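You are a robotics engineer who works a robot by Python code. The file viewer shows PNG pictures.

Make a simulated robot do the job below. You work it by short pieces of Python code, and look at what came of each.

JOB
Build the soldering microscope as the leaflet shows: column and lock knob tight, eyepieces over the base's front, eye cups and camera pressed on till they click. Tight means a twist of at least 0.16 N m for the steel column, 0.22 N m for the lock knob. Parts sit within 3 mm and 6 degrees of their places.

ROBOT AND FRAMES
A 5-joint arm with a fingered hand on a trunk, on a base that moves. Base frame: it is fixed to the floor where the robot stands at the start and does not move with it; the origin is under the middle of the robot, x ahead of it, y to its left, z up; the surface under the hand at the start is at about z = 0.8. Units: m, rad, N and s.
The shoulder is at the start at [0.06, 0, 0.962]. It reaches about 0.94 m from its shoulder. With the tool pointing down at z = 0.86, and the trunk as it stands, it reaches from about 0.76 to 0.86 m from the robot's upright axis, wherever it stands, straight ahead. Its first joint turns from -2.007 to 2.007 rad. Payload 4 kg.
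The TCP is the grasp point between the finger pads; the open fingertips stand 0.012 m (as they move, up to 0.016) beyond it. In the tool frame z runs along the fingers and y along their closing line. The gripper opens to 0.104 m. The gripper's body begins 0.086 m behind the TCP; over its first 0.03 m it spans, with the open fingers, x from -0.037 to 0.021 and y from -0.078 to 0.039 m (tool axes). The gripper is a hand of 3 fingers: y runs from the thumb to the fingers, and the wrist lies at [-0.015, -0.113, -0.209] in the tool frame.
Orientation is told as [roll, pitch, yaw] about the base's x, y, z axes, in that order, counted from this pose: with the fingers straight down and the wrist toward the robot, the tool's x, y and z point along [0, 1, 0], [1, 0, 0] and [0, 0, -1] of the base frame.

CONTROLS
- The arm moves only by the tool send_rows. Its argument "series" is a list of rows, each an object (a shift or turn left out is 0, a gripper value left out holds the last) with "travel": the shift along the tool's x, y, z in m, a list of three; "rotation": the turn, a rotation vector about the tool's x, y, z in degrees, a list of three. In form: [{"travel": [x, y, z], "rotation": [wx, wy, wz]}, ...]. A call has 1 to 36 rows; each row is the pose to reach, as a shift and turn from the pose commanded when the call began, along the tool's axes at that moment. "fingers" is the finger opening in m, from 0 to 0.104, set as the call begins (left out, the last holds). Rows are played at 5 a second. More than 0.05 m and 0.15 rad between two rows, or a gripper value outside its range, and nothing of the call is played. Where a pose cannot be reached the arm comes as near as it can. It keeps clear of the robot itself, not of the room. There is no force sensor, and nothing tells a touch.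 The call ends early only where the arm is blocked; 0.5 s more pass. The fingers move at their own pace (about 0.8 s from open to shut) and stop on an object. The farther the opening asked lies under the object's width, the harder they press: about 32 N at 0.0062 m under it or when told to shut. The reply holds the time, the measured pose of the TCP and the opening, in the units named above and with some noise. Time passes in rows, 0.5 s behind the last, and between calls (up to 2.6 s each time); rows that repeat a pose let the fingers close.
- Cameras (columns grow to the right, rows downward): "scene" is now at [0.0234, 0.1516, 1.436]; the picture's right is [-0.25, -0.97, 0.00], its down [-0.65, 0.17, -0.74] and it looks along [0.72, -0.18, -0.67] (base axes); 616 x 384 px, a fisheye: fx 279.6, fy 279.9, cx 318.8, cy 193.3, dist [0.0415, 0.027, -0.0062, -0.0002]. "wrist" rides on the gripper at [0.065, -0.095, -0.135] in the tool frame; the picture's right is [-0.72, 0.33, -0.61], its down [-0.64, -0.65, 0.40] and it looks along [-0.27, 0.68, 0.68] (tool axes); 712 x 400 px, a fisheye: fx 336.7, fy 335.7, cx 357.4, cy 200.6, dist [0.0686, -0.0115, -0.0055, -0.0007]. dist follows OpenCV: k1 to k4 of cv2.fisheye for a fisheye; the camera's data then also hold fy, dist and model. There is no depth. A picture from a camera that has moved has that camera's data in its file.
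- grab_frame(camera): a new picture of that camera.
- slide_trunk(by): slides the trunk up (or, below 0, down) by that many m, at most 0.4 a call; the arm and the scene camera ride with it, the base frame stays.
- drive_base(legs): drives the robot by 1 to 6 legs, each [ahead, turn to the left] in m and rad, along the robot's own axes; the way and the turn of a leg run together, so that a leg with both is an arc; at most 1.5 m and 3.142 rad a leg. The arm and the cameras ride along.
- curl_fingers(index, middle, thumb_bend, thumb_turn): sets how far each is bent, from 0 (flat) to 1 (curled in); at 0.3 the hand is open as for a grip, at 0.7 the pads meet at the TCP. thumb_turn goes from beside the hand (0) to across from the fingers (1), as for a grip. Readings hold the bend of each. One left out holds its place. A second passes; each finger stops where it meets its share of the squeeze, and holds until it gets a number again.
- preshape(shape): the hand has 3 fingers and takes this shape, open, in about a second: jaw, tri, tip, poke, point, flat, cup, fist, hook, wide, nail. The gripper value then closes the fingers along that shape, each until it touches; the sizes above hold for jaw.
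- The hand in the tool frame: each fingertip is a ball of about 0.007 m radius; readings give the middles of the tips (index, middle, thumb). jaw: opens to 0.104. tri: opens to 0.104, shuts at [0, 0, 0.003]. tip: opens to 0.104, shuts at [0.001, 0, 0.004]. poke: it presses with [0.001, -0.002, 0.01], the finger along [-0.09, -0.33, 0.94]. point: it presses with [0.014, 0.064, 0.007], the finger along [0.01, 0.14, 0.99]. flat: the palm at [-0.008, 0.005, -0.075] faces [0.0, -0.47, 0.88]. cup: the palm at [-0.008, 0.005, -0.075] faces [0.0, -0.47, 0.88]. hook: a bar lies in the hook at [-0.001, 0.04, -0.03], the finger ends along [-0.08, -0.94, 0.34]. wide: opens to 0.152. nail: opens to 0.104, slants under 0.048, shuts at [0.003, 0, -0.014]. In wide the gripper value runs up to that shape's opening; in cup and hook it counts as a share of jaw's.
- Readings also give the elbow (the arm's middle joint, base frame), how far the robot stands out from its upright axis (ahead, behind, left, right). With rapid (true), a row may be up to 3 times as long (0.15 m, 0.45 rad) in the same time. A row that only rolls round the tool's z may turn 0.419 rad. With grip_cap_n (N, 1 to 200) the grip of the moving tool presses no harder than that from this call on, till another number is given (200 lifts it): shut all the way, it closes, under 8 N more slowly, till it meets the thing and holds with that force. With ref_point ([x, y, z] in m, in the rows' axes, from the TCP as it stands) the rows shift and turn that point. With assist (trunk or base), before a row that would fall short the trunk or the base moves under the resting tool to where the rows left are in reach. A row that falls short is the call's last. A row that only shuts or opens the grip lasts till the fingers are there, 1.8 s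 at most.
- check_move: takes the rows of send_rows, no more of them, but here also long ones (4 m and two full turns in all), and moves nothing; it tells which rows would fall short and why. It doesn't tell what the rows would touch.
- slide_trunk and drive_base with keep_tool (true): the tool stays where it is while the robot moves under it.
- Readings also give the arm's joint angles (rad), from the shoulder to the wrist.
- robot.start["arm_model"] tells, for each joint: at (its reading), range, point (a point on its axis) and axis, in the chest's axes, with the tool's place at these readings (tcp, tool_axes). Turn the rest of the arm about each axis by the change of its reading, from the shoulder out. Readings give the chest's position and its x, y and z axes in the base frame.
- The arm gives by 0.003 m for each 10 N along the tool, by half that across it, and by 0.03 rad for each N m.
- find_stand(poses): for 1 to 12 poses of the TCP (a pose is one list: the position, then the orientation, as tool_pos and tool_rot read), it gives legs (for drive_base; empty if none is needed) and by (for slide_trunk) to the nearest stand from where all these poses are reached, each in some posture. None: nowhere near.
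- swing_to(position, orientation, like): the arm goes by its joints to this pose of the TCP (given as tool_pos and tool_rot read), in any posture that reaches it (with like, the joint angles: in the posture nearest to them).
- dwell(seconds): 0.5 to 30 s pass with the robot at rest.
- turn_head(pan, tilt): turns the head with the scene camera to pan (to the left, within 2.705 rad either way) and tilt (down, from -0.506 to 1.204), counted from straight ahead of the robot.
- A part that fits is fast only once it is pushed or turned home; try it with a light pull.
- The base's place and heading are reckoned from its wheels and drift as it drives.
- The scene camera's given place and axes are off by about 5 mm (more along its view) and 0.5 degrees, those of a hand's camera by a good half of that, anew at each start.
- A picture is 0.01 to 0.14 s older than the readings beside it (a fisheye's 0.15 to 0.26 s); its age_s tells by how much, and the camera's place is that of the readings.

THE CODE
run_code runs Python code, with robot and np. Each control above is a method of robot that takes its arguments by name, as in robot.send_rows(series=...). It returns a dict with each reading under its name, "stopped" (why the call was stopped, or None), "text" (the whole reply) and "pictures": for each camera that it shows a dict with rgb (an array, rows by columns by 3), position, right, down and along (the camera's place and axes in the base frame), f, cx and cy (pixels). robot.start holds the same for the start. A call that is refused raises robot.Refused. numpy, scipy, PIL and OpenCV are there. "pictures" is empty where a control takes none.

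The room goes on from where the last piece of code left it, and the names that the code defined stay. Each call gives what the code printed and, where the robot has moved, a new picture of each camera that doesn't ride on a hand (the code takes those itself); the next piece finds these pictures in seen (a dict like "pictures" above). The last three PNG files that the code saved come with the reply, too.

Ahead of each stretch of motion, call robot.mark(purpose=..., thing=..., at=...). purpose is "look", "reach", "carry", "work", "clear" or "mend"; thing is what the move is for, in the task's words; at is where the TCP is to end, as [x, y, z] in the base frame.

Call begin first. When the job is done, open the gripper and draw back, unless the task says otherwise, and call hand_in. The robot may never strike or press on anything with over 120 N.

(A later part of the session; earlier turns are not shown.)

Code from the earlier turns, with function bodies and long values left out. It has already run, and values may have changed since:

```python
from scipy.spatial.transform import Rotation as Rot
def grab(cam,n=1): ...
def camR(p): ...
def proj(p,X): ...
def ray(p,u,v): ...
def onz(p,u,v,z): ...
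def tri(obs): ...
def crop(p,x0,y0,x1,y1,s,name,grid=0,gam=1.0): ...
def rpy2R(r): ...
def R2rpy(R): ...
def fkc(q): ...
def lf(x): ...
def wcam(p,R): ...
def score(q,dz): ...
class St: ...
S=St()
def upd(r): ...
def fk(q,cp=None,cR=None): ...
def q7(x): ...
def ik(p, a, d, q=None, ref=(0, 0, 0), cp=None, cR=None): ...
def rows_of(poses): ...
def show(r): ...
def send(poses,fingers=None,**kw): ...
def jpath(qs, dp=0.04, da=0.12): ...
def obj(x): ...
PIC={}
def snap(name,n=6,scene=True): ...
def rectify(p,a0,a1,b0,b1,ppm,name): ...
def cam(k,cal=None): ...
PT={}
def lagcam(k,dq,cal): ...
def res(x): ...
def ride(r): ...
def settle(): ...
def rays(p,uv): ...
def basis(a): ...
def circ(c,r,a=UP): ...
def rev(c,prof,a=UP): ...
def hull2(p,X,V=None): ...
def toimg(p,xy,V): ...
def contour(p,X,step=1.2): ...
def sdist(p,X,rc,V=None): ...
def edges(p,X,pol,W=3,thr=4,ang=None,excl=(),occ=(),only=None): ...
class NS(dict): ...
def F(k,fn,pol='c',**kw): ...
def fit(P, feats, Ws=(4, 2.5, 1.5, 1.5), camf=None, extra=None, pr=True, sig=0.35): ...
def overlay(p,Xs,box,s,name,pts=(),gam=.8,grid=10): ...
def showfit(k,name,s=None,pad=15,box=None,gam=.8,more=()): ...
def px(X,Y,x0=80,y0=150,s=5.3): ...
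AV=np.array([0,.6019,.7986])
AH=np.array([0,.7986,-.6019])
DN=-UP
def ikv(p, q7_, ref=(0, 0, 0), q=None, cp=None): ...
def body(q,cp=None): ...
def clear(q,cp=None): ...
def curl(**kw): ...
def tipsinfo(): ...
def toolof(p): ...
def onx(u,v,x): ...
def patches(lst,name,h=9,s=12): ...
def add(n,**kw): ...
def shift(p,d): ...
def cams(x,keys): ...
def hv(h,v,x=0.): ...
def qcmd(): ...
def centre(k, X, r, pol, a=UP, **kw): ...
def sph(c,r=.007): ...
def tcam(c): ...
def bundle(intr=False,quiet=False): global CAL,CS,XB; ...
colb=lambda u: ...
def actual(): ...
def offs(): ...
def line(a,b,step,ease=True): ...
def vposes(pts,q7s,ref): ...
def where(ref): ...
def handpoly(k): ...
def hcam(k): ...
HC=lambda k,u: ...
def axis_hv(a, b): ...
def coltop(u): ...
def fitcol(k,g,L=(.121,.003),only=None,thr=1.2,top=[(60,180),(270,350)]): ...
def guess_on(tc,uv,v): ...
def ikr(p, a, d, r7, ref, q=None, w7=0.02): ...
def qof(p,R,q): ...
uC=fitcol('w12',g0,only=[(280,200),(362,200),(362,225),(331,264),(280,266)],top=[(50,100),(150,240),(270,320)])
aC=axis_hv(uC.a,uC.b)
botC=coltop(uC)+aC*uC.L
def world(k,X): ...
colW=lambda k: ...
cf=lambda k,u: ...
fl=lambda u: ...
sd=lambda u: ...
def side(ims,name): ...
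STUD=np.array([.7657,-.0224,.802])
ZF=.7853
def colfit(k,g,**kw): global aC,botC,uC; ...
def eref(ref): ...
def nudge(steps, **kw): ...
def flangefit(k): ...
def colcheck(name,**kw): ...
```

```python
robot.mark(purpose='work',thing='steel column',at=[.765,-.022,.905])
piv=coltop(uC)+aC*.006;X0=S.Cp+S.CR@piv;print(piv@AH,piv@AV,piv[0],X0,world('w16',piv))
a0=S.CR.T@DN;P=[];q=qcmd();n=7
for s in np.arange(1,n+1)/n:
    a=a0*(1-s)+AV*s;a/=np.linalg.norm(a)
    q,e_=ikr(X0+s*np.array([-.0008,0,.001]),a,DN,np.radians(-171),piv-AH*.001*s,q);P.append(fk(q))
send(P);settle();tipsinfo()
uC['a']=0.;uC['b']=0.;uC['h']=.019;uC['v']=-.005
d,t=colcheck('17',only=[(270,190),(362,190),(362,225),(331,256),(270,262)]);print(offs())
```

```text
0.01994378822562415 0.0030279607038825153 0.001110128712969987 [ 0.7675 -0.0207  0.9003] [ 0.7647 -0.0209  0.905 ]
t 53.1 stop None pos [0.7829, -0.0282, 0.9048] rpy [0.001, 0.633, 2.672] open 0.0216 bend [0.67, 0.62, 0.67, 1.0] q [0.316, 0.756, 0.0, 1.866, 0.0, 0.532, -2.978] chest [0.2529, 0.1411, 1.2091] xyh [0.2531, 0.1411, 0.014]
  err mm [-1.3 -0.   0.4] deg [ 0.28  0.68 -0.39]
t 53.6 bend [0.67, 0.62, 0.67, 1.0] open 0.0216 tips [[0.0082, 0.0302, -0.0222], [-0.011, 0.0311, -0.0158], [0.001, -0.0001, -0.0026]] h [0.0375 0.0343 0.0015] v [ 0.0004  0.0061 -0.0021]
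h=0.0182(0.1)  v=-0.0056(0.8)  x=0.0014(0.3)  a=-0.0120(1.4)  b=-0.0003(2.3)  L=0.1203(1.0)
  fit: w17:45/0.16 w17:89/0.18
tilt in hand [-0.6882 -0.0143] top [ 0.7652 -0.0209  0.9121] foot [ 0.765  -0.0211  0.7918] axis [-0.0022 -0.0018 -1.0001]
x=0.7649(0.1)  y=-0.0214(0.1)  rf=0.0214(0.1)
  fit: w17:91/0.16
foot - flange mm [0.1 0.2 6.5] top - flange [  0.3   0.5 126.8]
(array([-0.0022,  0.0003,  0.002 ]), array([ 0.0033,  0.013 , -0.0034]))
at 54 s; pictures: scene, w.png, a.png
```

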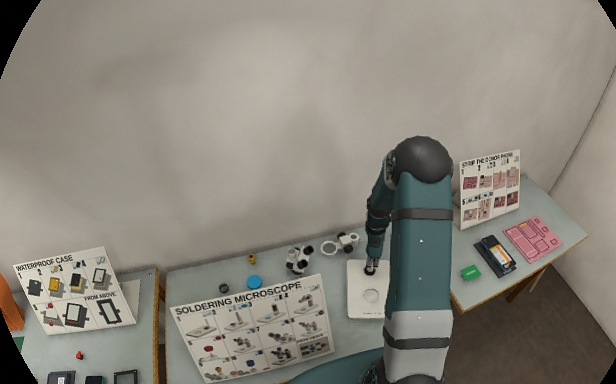

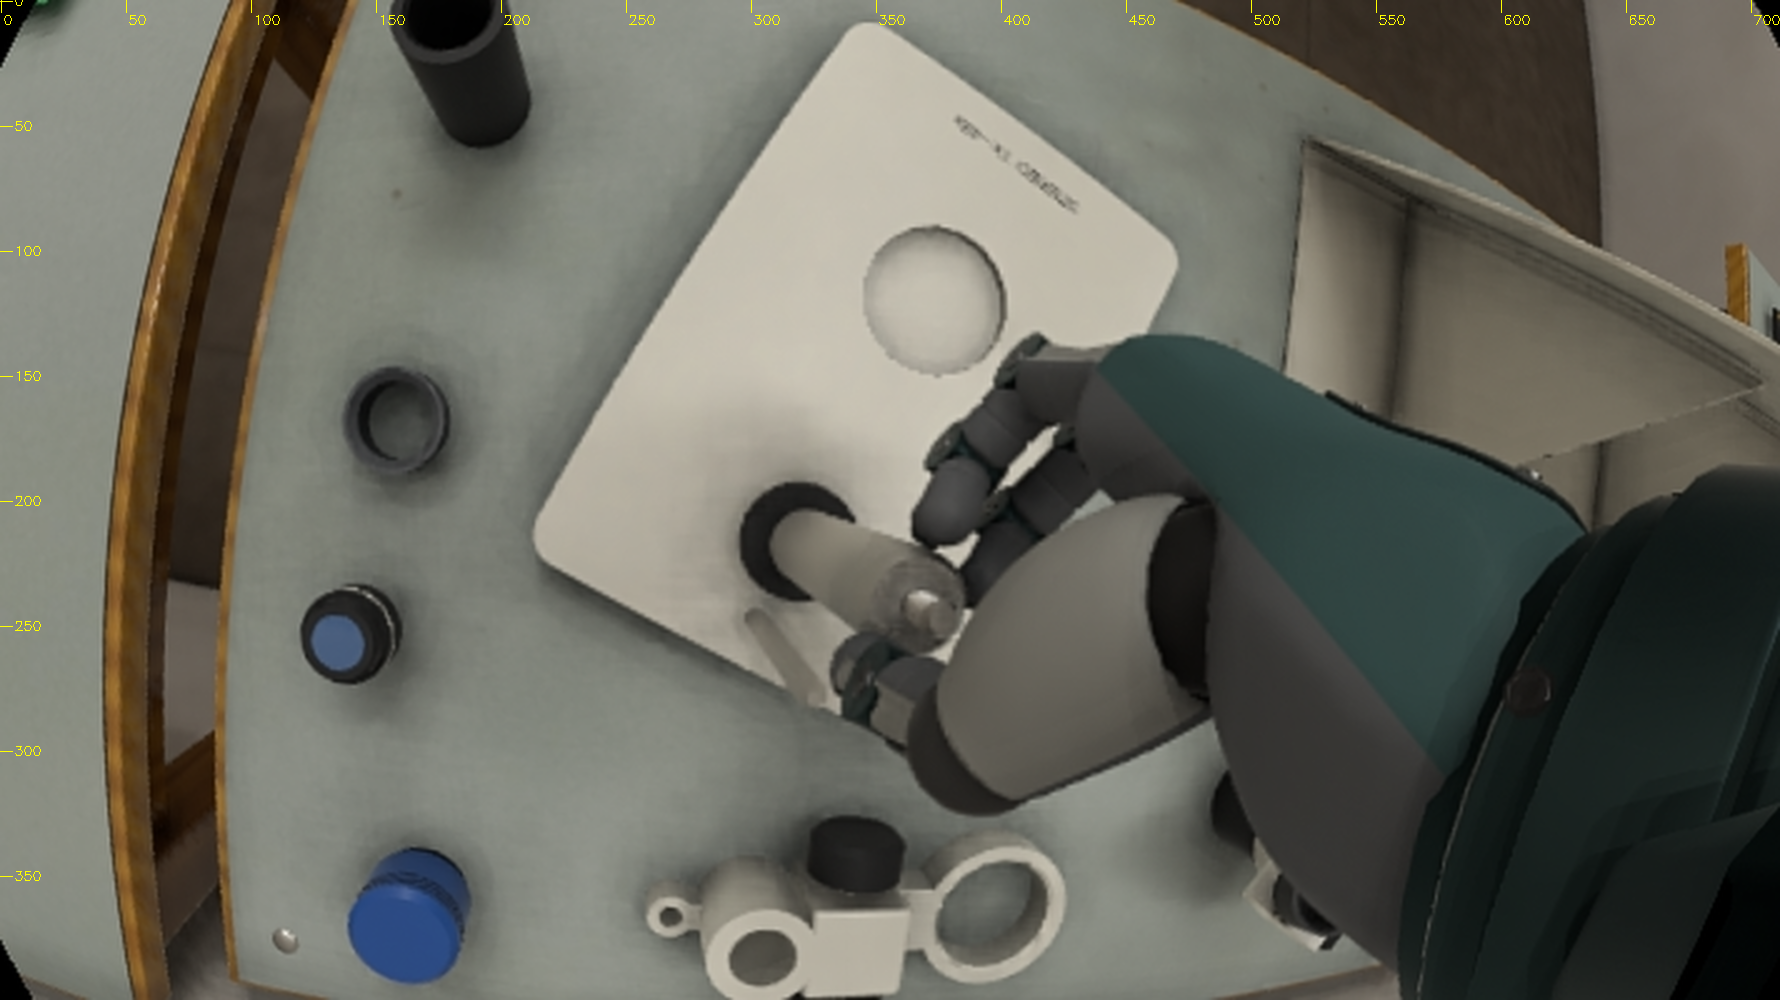

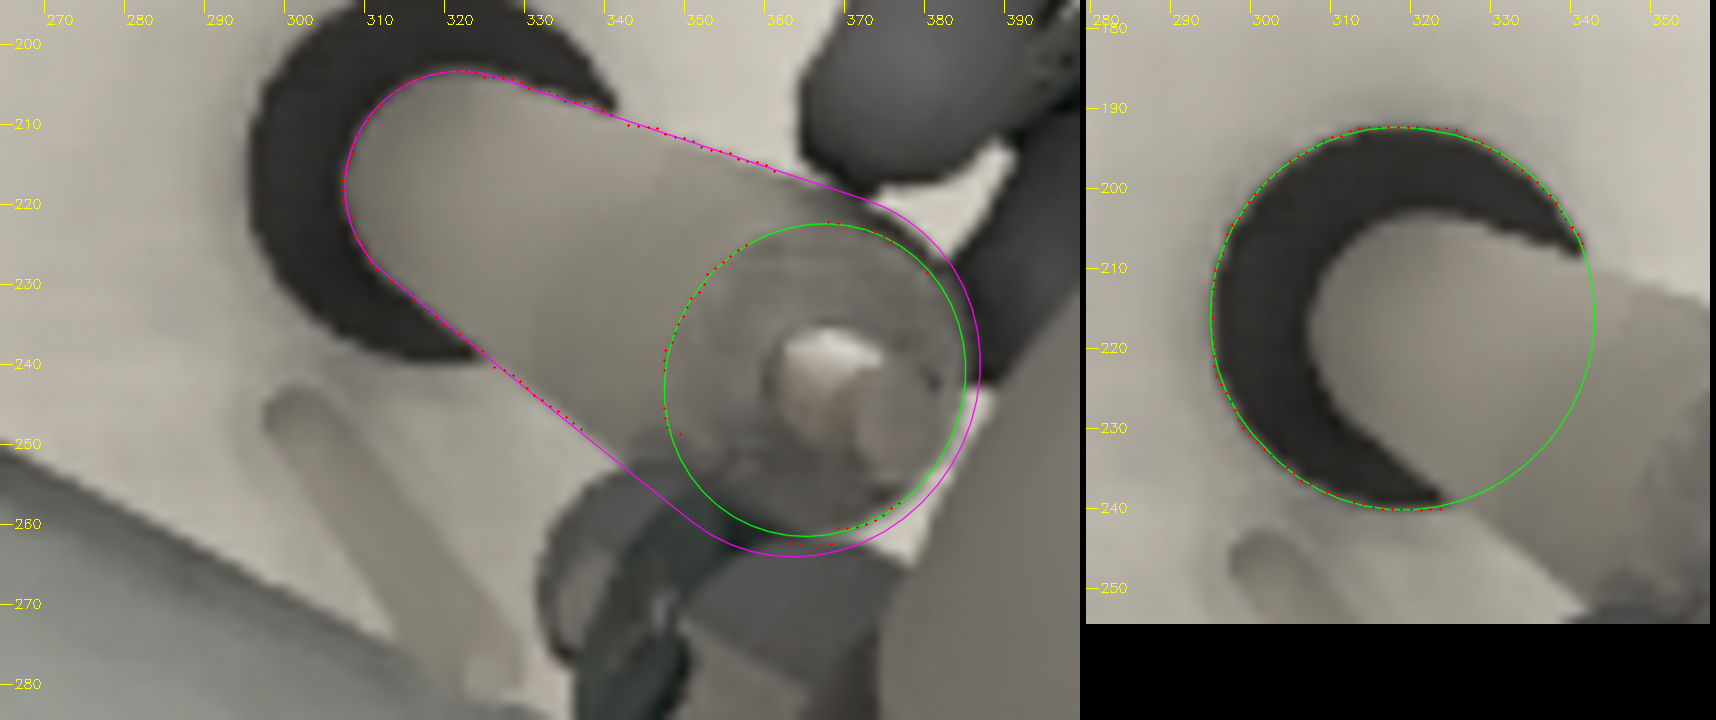

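```python
P=dict(x=(.7967,.003),y=(-.031,.003),z=(.88,.005),r=(.0035,.001))
u=fit(P,[F(k,lambda u:rev([u.x,u.y,0],[(.7778,u.r),(u.z,u.r)]),'c',thr=2) for k in('w12','w13','w15','w16','w2')],camf=cf);ROD=np.array([u.x,u.y,u.z]);print(ROD-STUD,np.hypot(*(ROD-STUD)[:2]),np.degrees(np.arctan2(*(ROD-STUD)[1::-1])))
b=side([showfit('w15',None,9),showfit('w2',None,9)],'b.png')
refS=hv(.0182,0,.0014);AX=np.array([.7663,-.0214]);z0=(S.Cp+S.CR@refS)[2];print(S.Cp+S.CR@refS)
def twist(a0,a1,z0,z1,ref,ax,step=8.2,**kw):
    n=int(np.ceil(abs(a1-a0)/step));A=np.linspace(a0,a1,n+1)[1:];Z=np.linspace(z0,z1,n+1)[1:]
    r=send(vposes([np.r_[ax,z] for z in Z],np.radians(A),ref),**kw);return r
def twistinfo(ref):
    p,R=actual();e=Rot.from_matrix(R@S.CR.T).as_rotvec();print('ref',p+R@ref,'err mm',((p+R@ref-S.Cp-S.CR@ref)*1000).round(1),'rot err mrad',(e*1000).round(1),'dq7',round(S.q[6]-qcmd()[6],4));tipsinfo()
twist(-171,-55,z0-.0015,z0-.002,refS,AX);settle();twistinfo(refS)
d,t=colcheck('18',only=[(270,190),(362,190),(362,225),(331,256),(270,262)])
```

```text
x=0.7958(0.0)  y=-0.0306(0.1)  z=0.8796(0.5)  r=0.0039(0.0)
  fit: w12:46/0.59 w13:74/0.49 w15:72/0.89 w16:93/0.20 w2:84/0.21
[ 0.0301 -0.0082  0.0776] 0.031156073987820405 -15.196557601928188
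[ 0.7673 -0.0213  0.9044]
t 56.9 stop None pos [0.7538, -0.0335, 0.9043] rpy [-0.003, 0.644, 0.617] open 0.0216 bend [0.68, 0.64, 0.67, 1.0] q [0.347, 0.824, 0.0, 1.721, 0.0, 0.593, -0.956] chest [0.2527, 0.141, 1.2091] xyh [0.2531, 0.1411, 0.014]
  err mm [ 1.5 -0.3  1.9] deg [-0.05 -0.17 -0.27]
ref [ 0.7674 -0.0222  0.9051] err mm [ 1.1 -0.8  2.7] rot err mrad [-2.  -4.4 -1.8] dq7 0.0037
t 57.4 bend [0.68, 0.64, 0.67, 1.0] open 0.0216 tips [[0.0077, 0.0296, -0.0231], [-0.0103, 0.0288, -0.0151], [0.004, -0.0006, -0.0026]] h [0.0375 0.0321 0.0011] v [-0.0006  0.0053 -0.0024]
h=0.0176(0.1)  v=-0.0071(0.9)  x=0.0030(0.3)  a=-0.0008(1.3)  b=0.0023(2.3)  L=0.1203(1.0)
  fit: w18:47/0.18 w18:86/0.18
tilt in hand [-0.0485  0.1312] top [ 0.7659 -0.0213  0.9121] foot [ 0.7662 -0.0214  0.7918] axis [ 0.0023 -0.0007 -1.    ]
x=0.7659(0.1)  y=-0.0212(0.1)  rf=0.0214(0.1)
  fit: w18:91/0.13
foot - flange mm [ 0.3 -0.1  6.5] top - flange [ -0.   -0.1 126.8]
at 57 s; pictures: scene, b.png, w.png, a.png
```

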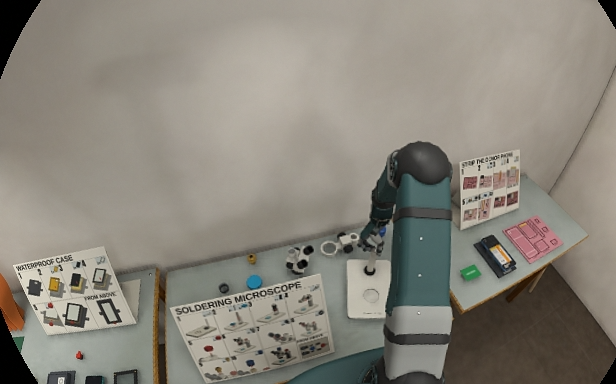

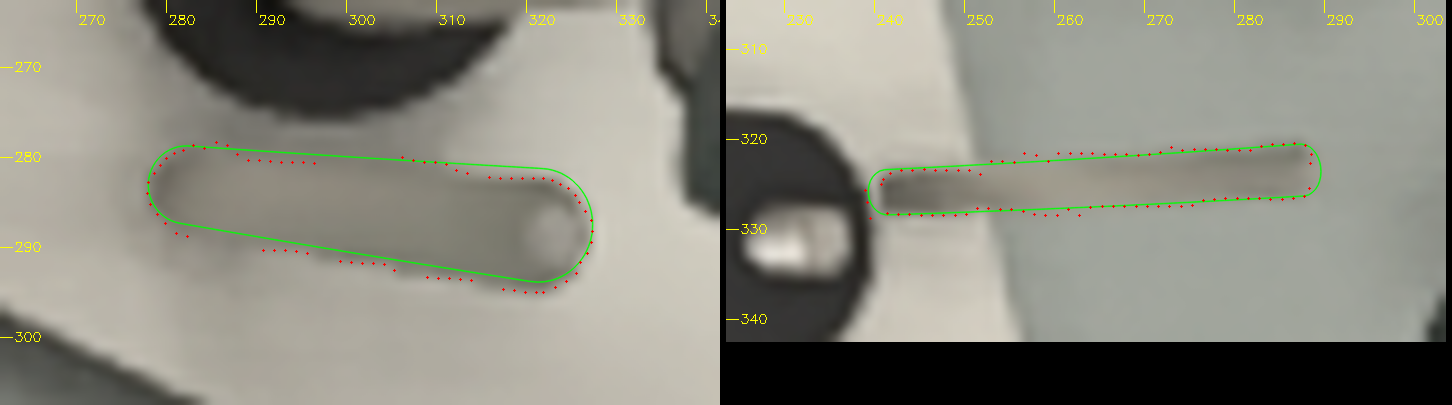

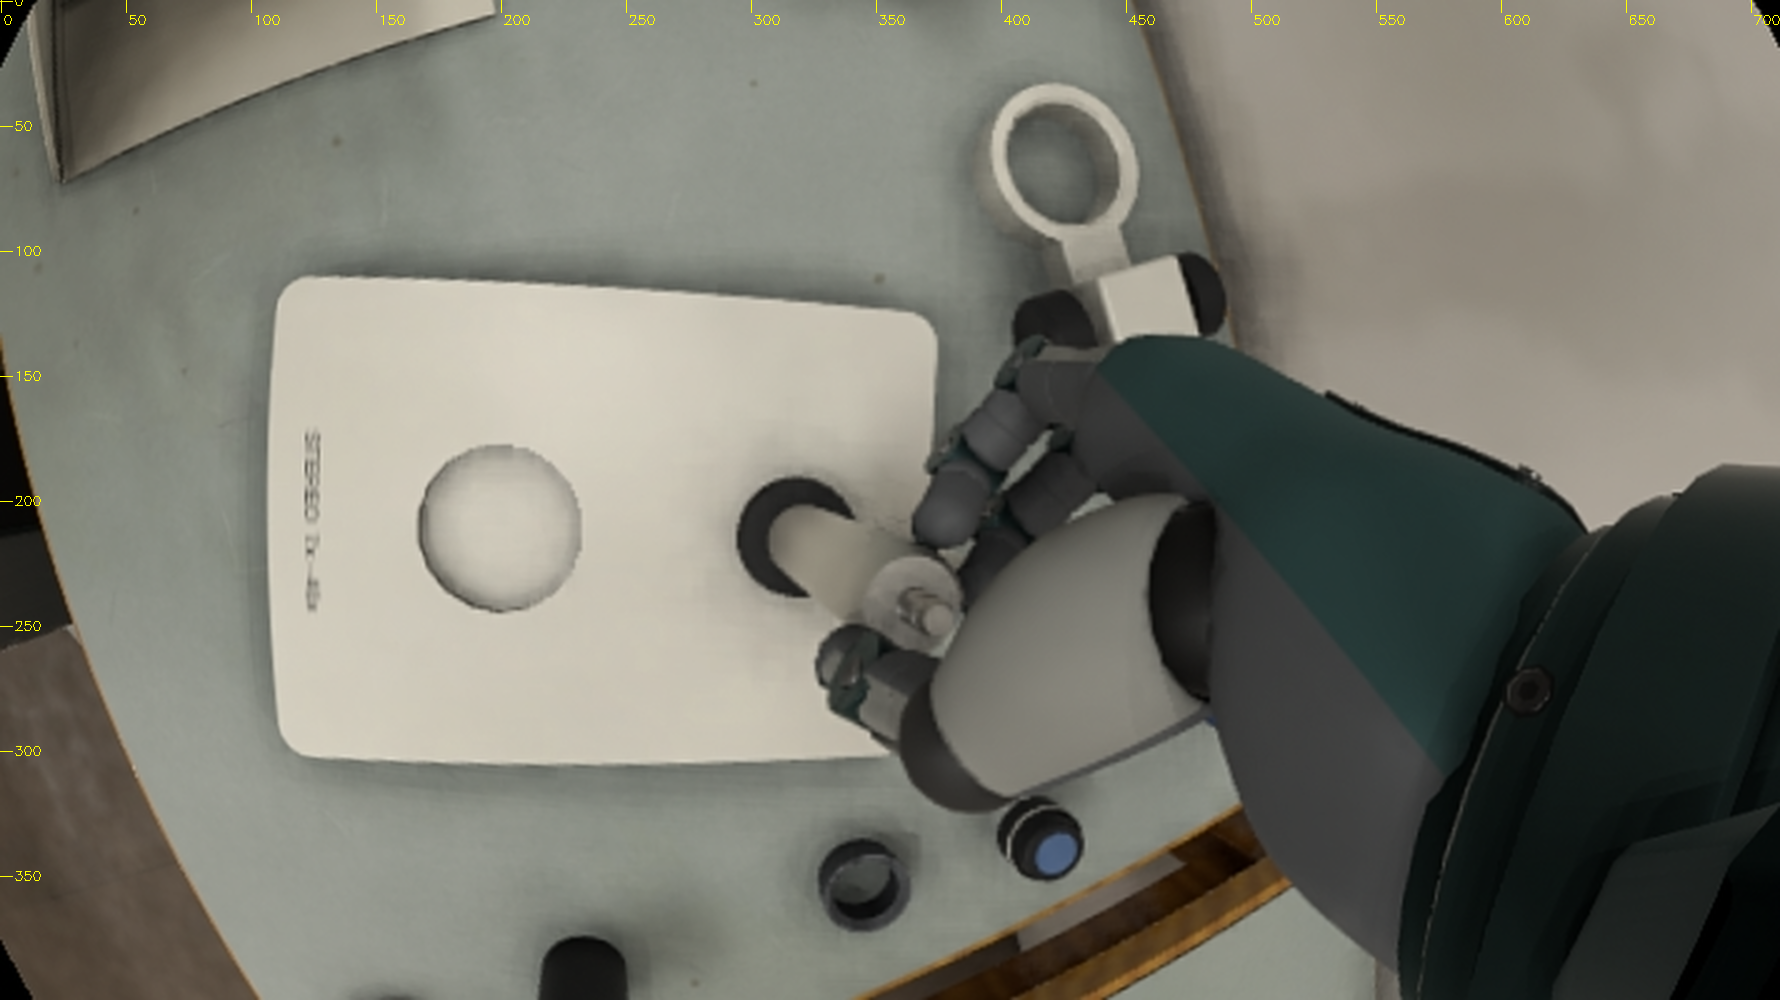

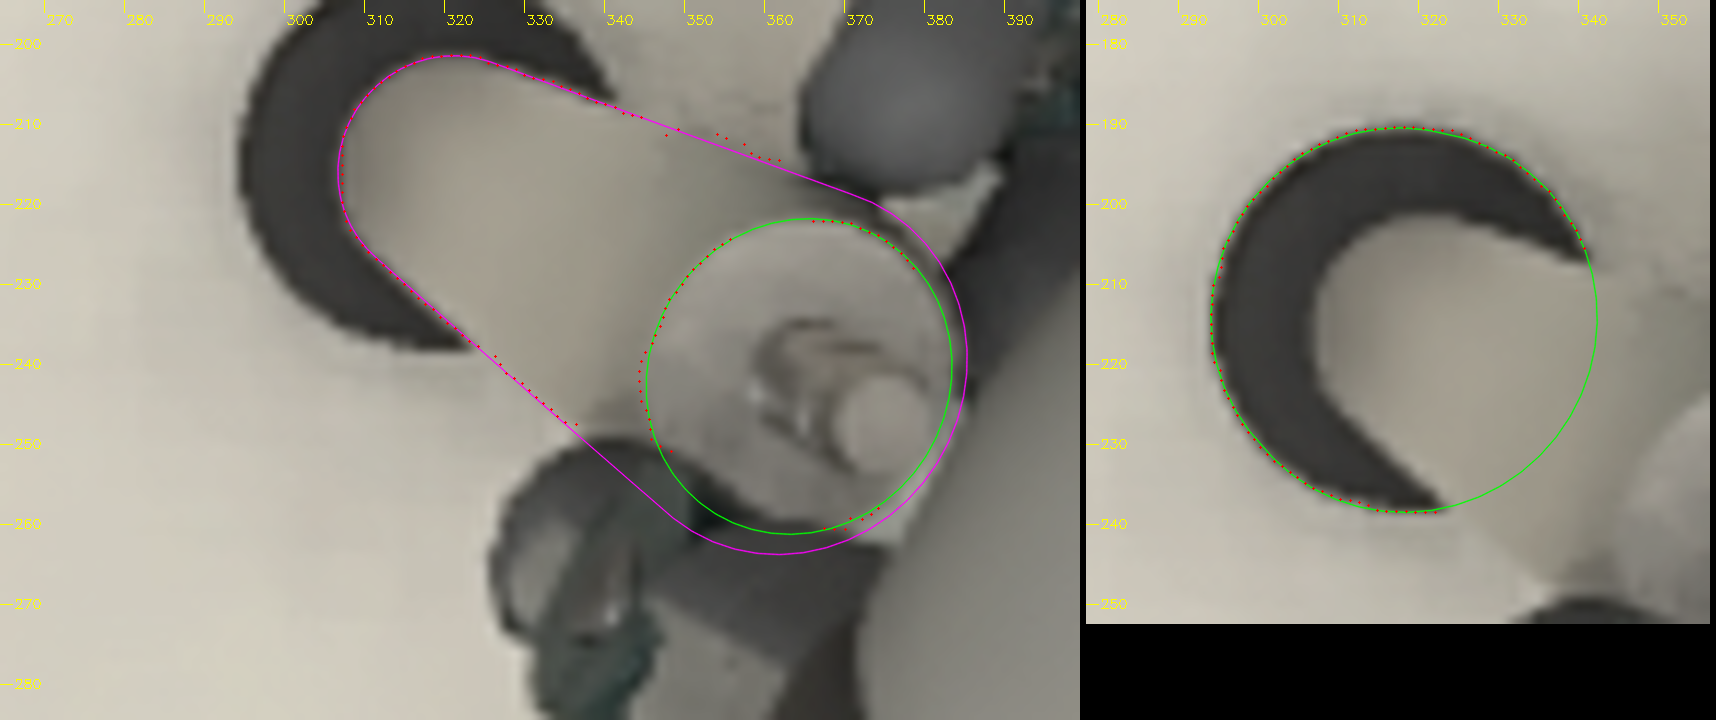

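```python
def colheight(k,name=None,top=[(50,100),(150,240),(270,320)]):
    cb=lambda u:rev([u.x,u.y,u.z],[(-.002,.0125),(-u.L+.001,.0125)])
    ft=[F(k,lambda u:rev([u.x,u.y,0],[(.7778,.02135),(ZF,.02135)]),'d',occ=[cb]),F(k,lambda u:circ([u.x,u.y,u.z],.0106),'c',ang=top,thr=1.2),F(k,cb,'c',thr=1.2,only=[(270,190),(362,190),(362,225),(331,256),(270,262)])]
    u=fit(dict(x=(.7655,.003),y=(-.0215,.003),z=(.911,.005),L=(.1203,.002)),ft,pr=False);print(k,'axis %.4f %.4f top %.4f foot gap %.1f'%(u.x,u.y,u.z,1e3*(u.z-u.L-ZF)))
    if name:showfit(k,name,8)
    return u
colheight('w17');colheight('w18')
refS=hv(.018,0,.002)
twist(-55,171,z0-.002,z0-.003,refS,AX-[.0005,0]);settle();twistinfo(refS)
snap('19',10);colheight('w19','a.png');
```

```text
w17 axis 0.7650 -0.0214 top 0.9135 foot gap 8.0
w18 axis 0.7659 -0.0212 top 0.9123 foot gap 7.9
t 63.3 stop None pos [0.7832, -0.0221, 0.9042] rpy [0.001, 0.64, 2.978] open 0.0215 bend [0.67, 0.64, 0.67, 1.0] q [0.325, 0.747, 0.0, 1.894, 0.0, 0.506, 2.991] chest [0.2532, 0.1416, 1.2091] xyh [0.2532, 0.1411, 0.014]
  err mm [-0.7  0.2  2.8] deg [ 0.    0.33 -0.26]
ref [ 0.7649 -0.0203  0.9041] err mm [-0.9  1.1  2.7] rot err mrad [-0.1  5.6 -6.1] dq7 0.0098
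t 63.8 bend [0.67, 0.64, 0.67, 1.0] open 0.0215 tips [[0.008, 0.0306, -0.0224], [-0.0105, 0.0285, -0.0148], [0.0041, -0.0024, -0.0028]] h [ 0.0379  0.0317 -0.0002] v [ 0.0005  0.0053 -0.0037]
w19 axis 0.7653 -0.0222 top 0.9124 foot gap 6.8
at 64 s; pictures: scene, w.png, a.png
```

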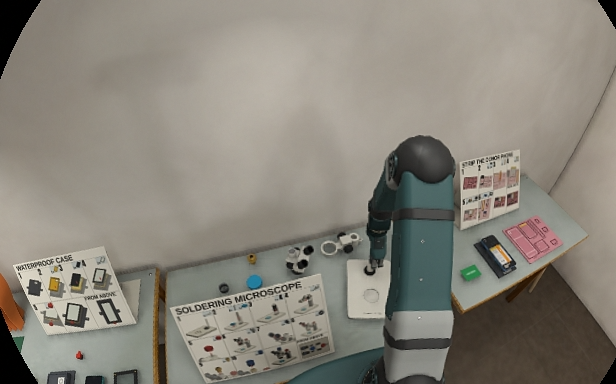

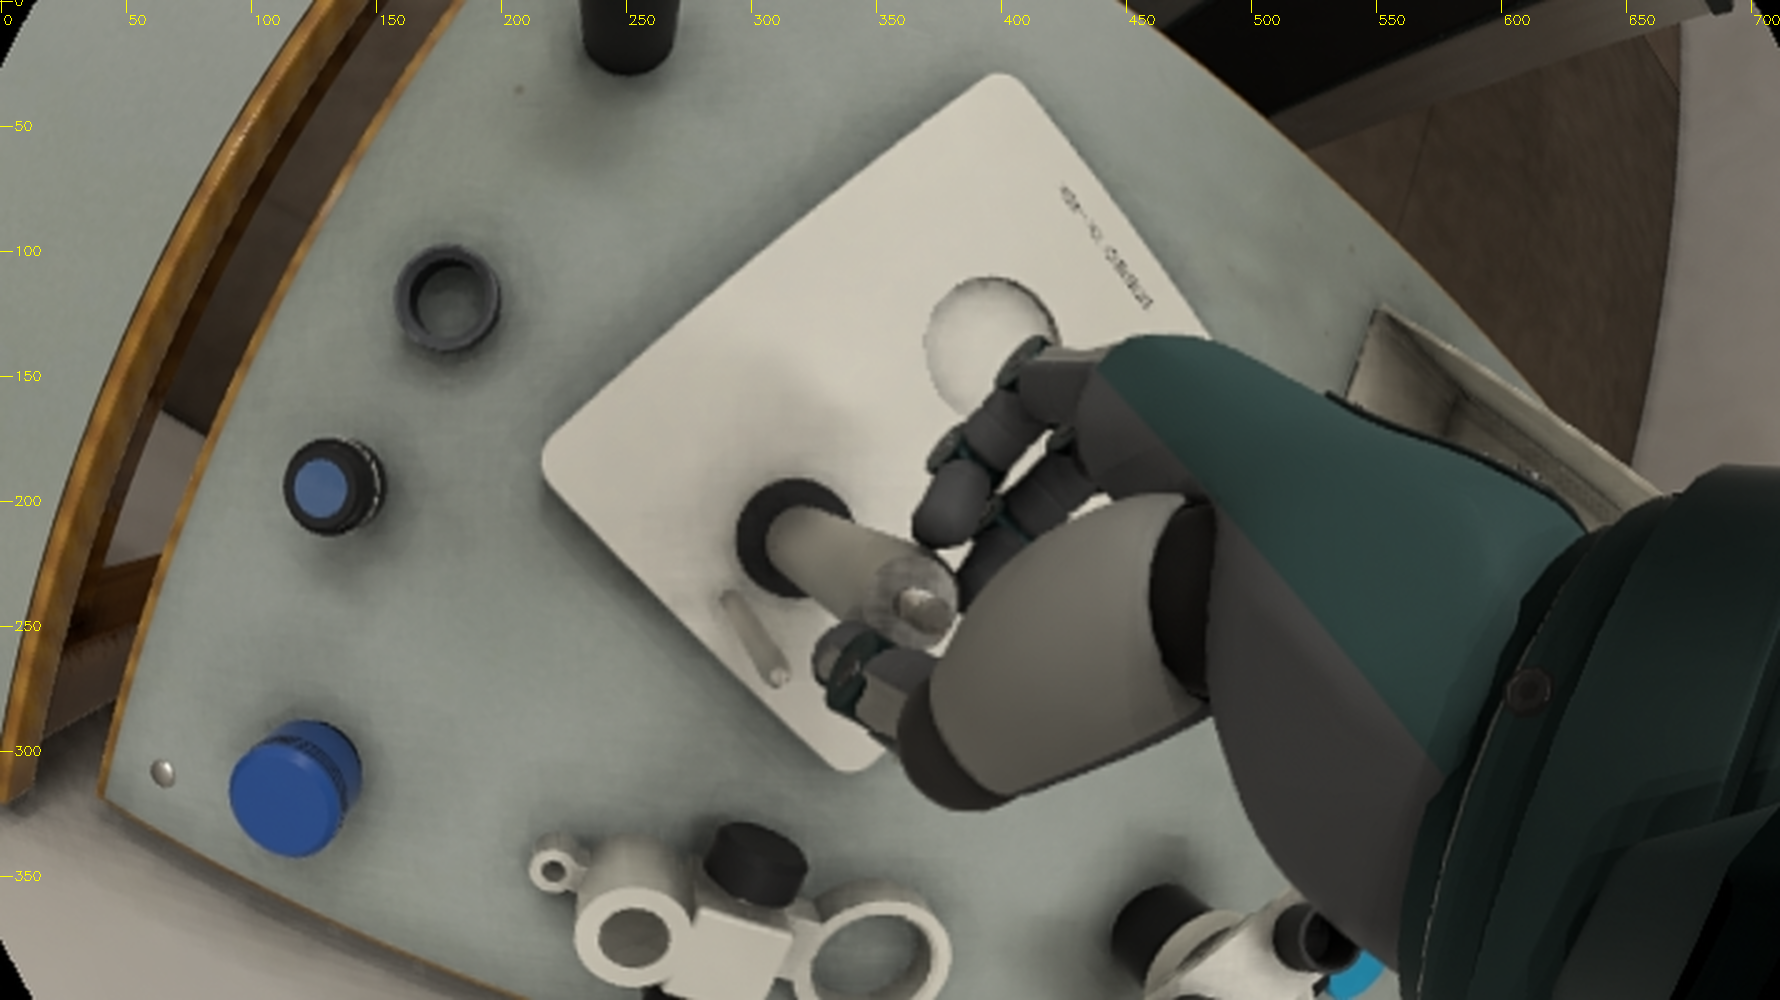

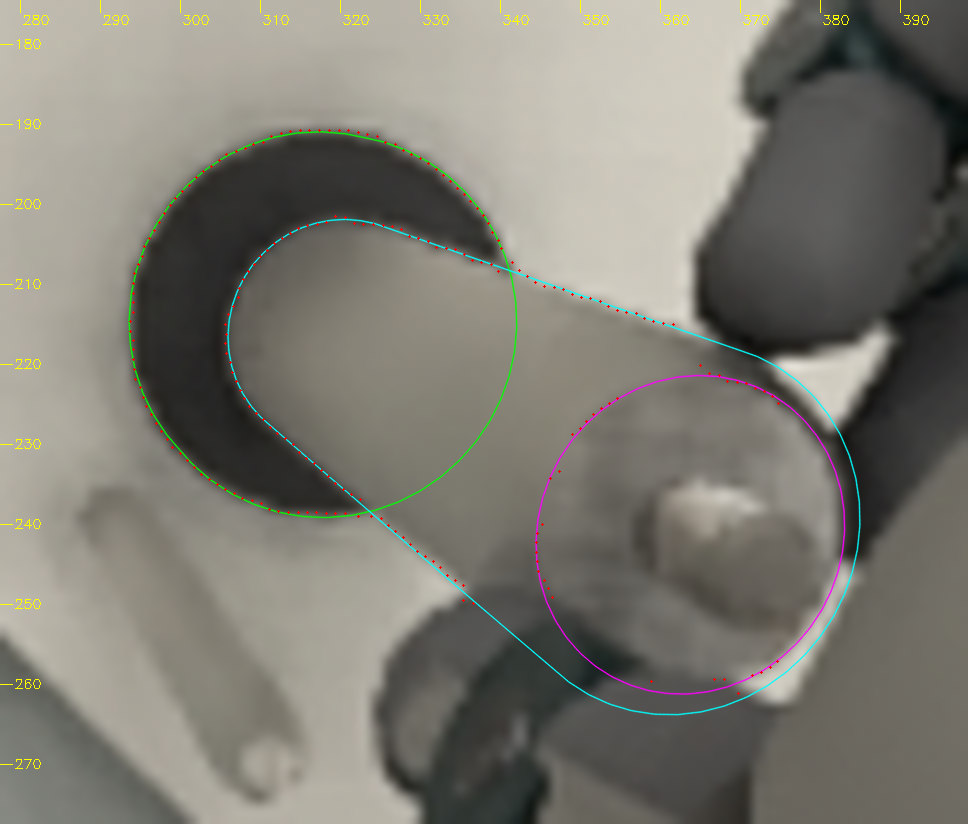

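```python
def hdir(): return S.CR@AH
h_=hdir();zc=(S.Cp+S.CR@refS)[2]
nudge([h_*.001+[0,0,.0007],h_*.002+[0,0,.0015]],ref=refS,grip_cap_n=10);twistinfo(refS)
```

```text
t 64.5 stop None pos [0.782, -0.0204, 0.9046] rpy [0.0, 0.644, 2.974] open 0.022 bend [0.68, 0.64, 0.65, 1.0] q [0.325, 0.744, 0.0, 1.901, 0.0, 0.499, 2.993] chest [0.2548, 0.1404, 1.2095] xyh [0.2532, 0.1411, 0.013]
  err mm [0.1 1.6 1.7] deg [ 0.01  0.1  -0.41]
ref [ 0.7631 -0.0203  0.9045] err mm [-0.8  0.8  1.6] rot err mrad [ 0.5  3.1 -4.7] dq7 0.0084
t 64.5 bend [0.68, 0.64, 0.65, 1.0] open 0.022 tips [[0.008, 0.0306, -0.0224], [-0.0105, 0.0285, -0.0148], [0.0041, -0.002, -0.0025]] h [ 0.0379  0.0317 -0.0001] v [ 0.0005  0.0053 -0.0032]
at 65 s; pictures: scene
```

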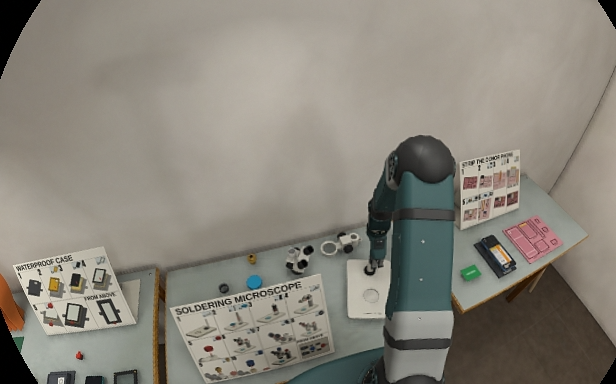

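```python
settle();show(S.r);twistinfo(refS)
snap('20',10);colheight('w20','a.png');colfit('w20',uC,only=[(270,190),(362,190),(362,225),(331,256),(270,262)]);flangefit('w20')
for k in('w19','w20'):
    centre(k,PT['ep1'],.009,[-.3,0,1]);centre(k,PT['collar'],.0127,'d')
```

```text
t 65.0 stop None pos [0.782, -0.0203, 0.9046] rpy [0.0, 0.644, 2.974] open 0.022 bend [0.68, 0.64, 0.65, 1.0] q [0.325, 0.744, 0.0, 1.901, 0.0, 0.499, 2.993] chest [0.2548, 0.1403, 1.2096] xyh [0.2532, 0.1411, 0.014]
ref [ 0.7631 -0.0203  0.9045] err mm [-0.7  0.8  1.6] rot err mrad [ 0.4  2.9 -4.5] dq7 0.0083
t 65.0 bend [0.68, 0.64, 0.65, 1.0] open 0.022 tips [[0.008, 0.0306, -0.0224], [-0.0105, 0.0285, -0.0148], [0.0041, -0.002, -0.0025]] h [ 0.0379  0.0317 -0.0001] v [ 0.0005  0.0053 -0.0032]
w20 axis 0.7641 -0.0216 top 0.9120 foot gap 6.4
h=0.0169(0.1)  v=-0.0064(0.8)  x=0.0028(0.3)  a=-0.0040(1.3)  b=0.0016(2.3)  L=0.1204(1.0)
  fit: w20:43/0.23 w20:92/0.11
tilt in hand [-0.2265  0.0889] top [ 0.7641 -0.0212  0.9109] foot [ 0.7641 -0.0214  0.7905] axis [ 0.0007 -0.0016 -1.    ]
x=0.7641(0.1)  y=-0.0217(0.1)  rf=0.0214(0.1)
  fit: w20:91/0.17
w19 r 0.00906 n 54 d 0.0005 -0.0004
w19 r 0.01266 n 65 d 0.0004 -0.0005
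w20 r 0.00905 n 53 d 0.0014 -0.0007
w20 r 0.01265 n 65 d 0.0014 -0.0012
at 65 s; pictures: scene, w.png, a.png
```

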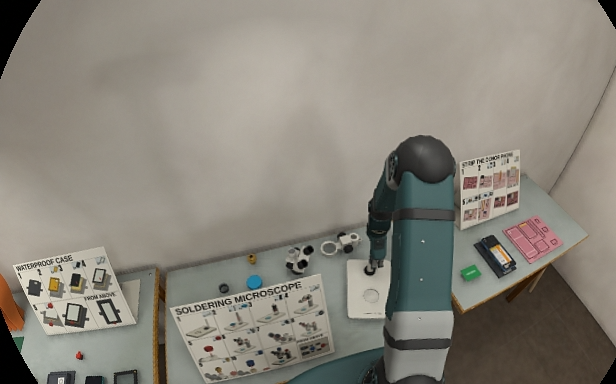

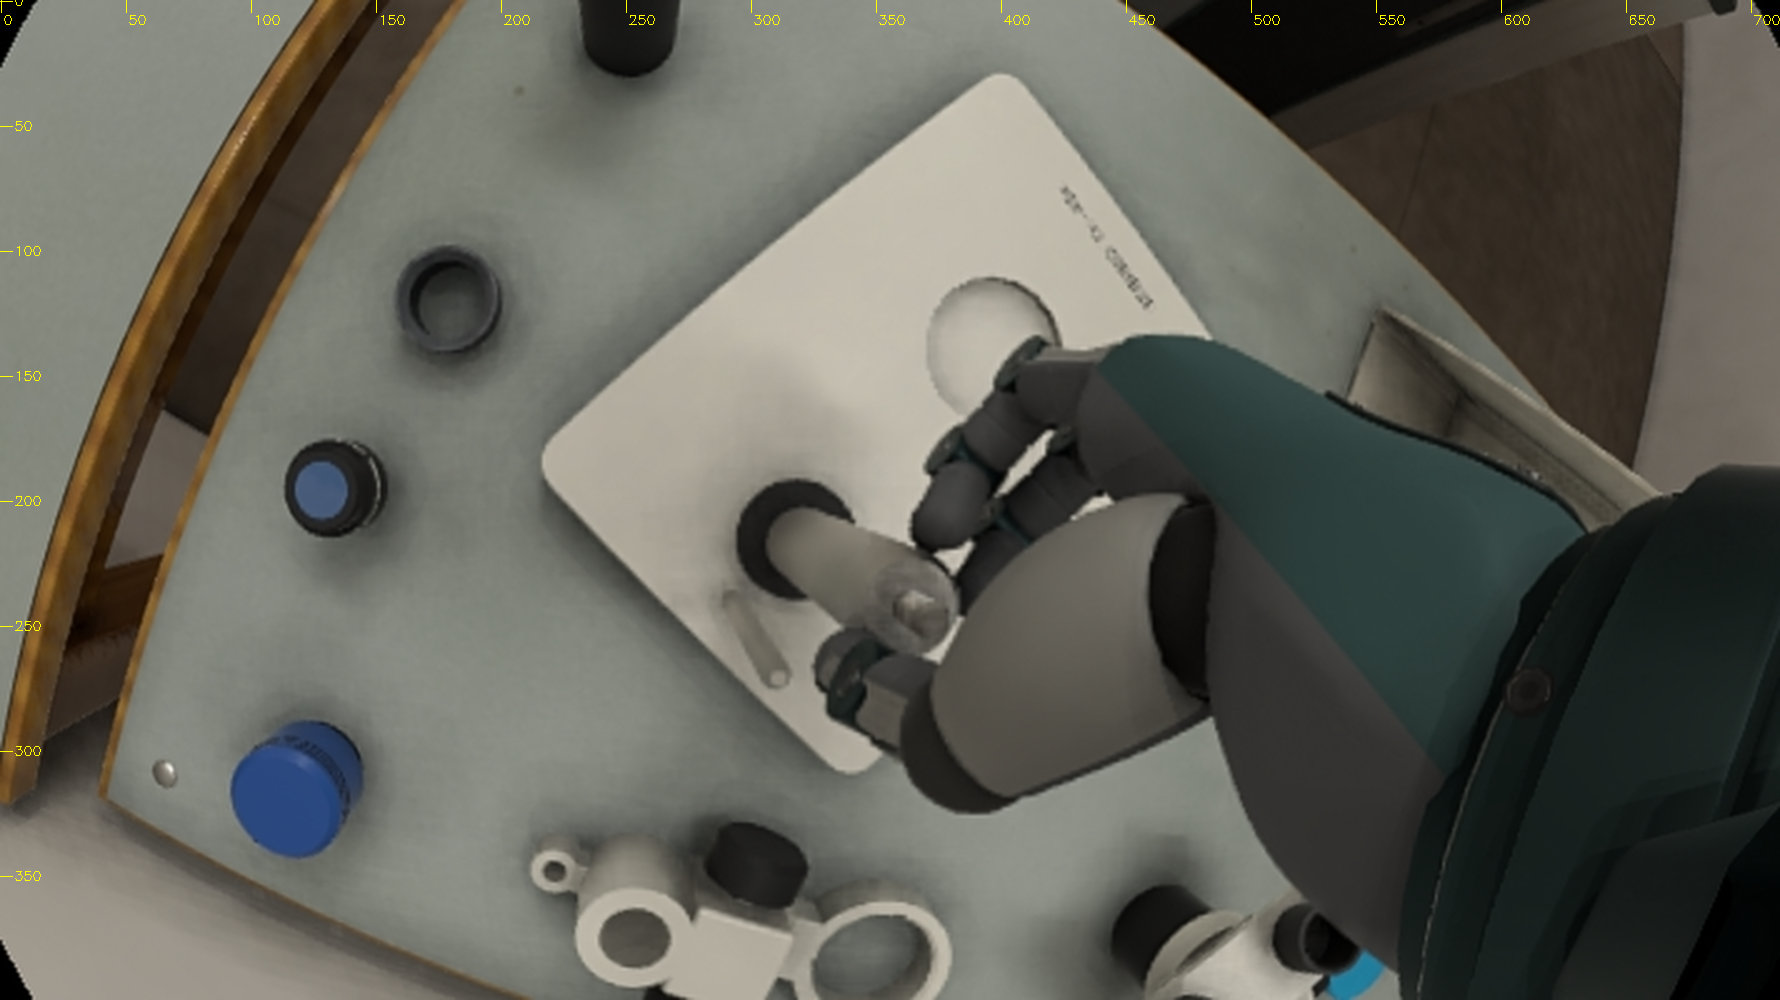

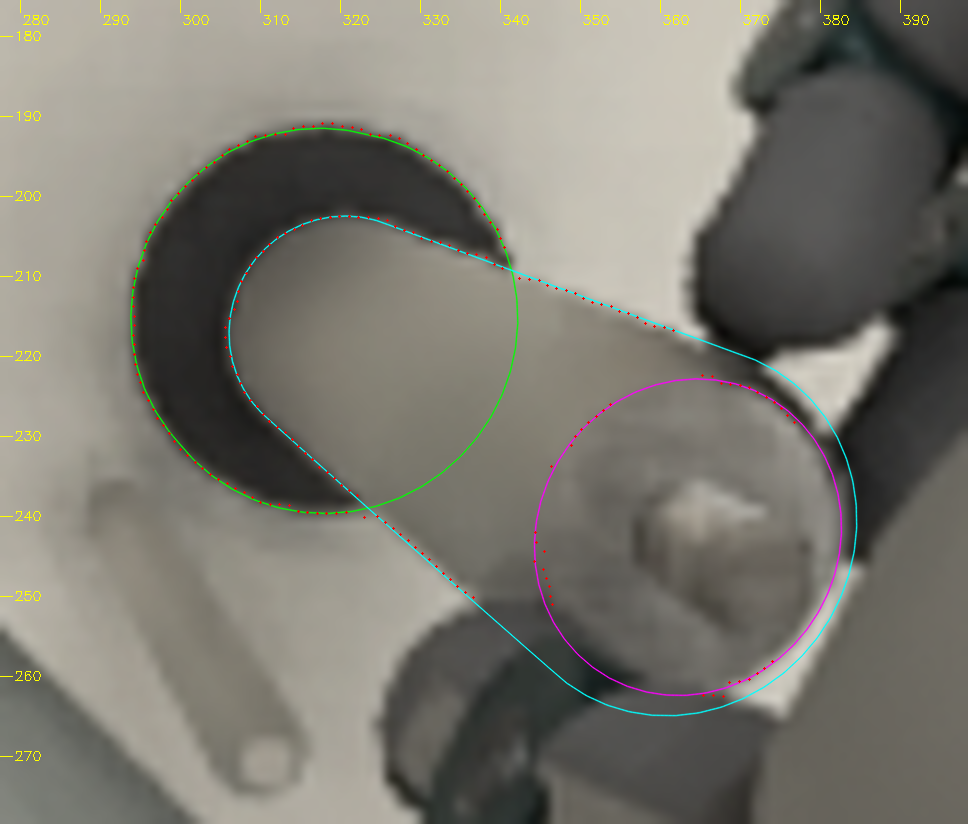

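```python
curl(thumb_bend=.56);show(S.r);twistinfo(refS)
```

```text
t 66.2 None bend [0.67, 0.63, 0.57, 1.0] open 0.045 tips [[0.008, 0.0292, -0.021], [-0.0105, 0.0285, -0.0148], [0.0012, -0.0244, 0.003]] h [ 0.036   0.0317 -0.0213] v [ 0.0008  0.0053 -0.0123]
t 66.2 stop None pos [0.7785, -0.0211, 0.9039] rpy [0.0, 0.642, 2.979] open 0.045 bend [0.67, 0.63, 0.57, 1.0] q [0.326, 0.742, 0.0, 1.906, 0.0, 0.497, 2.986] chest [0.2538, 0.1403, 1.2088] xyh [0.2531, 0.1411, 0.014]
ref [ 0.7591 -0.0207  0.9044] err mm [-4.7  0.3  1.5] rot err mrad [0.4 3.2 0.1] dq7 0.0006
t 66.2 bend [0.67, 0.63, 0.57, 1.0] open 0.045 tips [[0.008, 0.0292, -0.021], [-0.0105, 0.0285, -0.0148], [0.0012, -0.0244, 0.003]] h [ 0.036   0.0317 -0.0213] v [ 0.0008  0.0053 -0.0123]
at 66 s; pictures: scene
```

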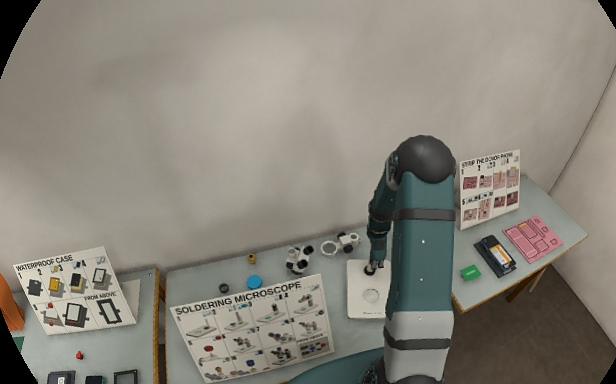

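```python
settle();show(S.r);twistinfo(refS)
snap('21',10);u=colheight('w21','a.png',top=[(20,320)])
def inhand(k,X): p,R=toolof(PIC[k]);Y=R.T@(np.array(X)-p);return np.array([Y@AH,Y@AV,Y[0]])
print(inhand('w21',[u.x,u.y,u.z]))
```

```text
t 66.7 stop None pos [0.7785, -0.021, 0.904] rpy [0.001, 0.643, 2.981] open 0.0454 bend [0.67, 0.63, 0.56, 1.0] q [0.326, 0.742, 0.0, 1.906, 0.0, 0.497, 2.986] chest [0.2538, 0.1403, 1.2088] xyh [0.2531, 0.1411, 0.014]
ref [ 0.7593 -0.0208  0.9045] err mm [-4.6  0.3  1.6] rot err mrad [0.3 3.  0.3] dq7 0.0006
t 66.7 bend [0.67, 0.63, 0.56, 1.0] open 0.0454 tips [[0.008, 0.0292, -0.021], [-0.0105, 0.0285, -0.0148], [0.0001, -0.0253, 0.0036]] h [ 0.036   0.0317 -0.0224] v [ 0.0008  0.0053 -0.0124]
w21 axis 0.7632 -0.0221 top 0.9125 foot gap 6.9
[ 0.0139 -0.008   0.0026]
at 67 s; pictures: scene, w.png, a.png
```

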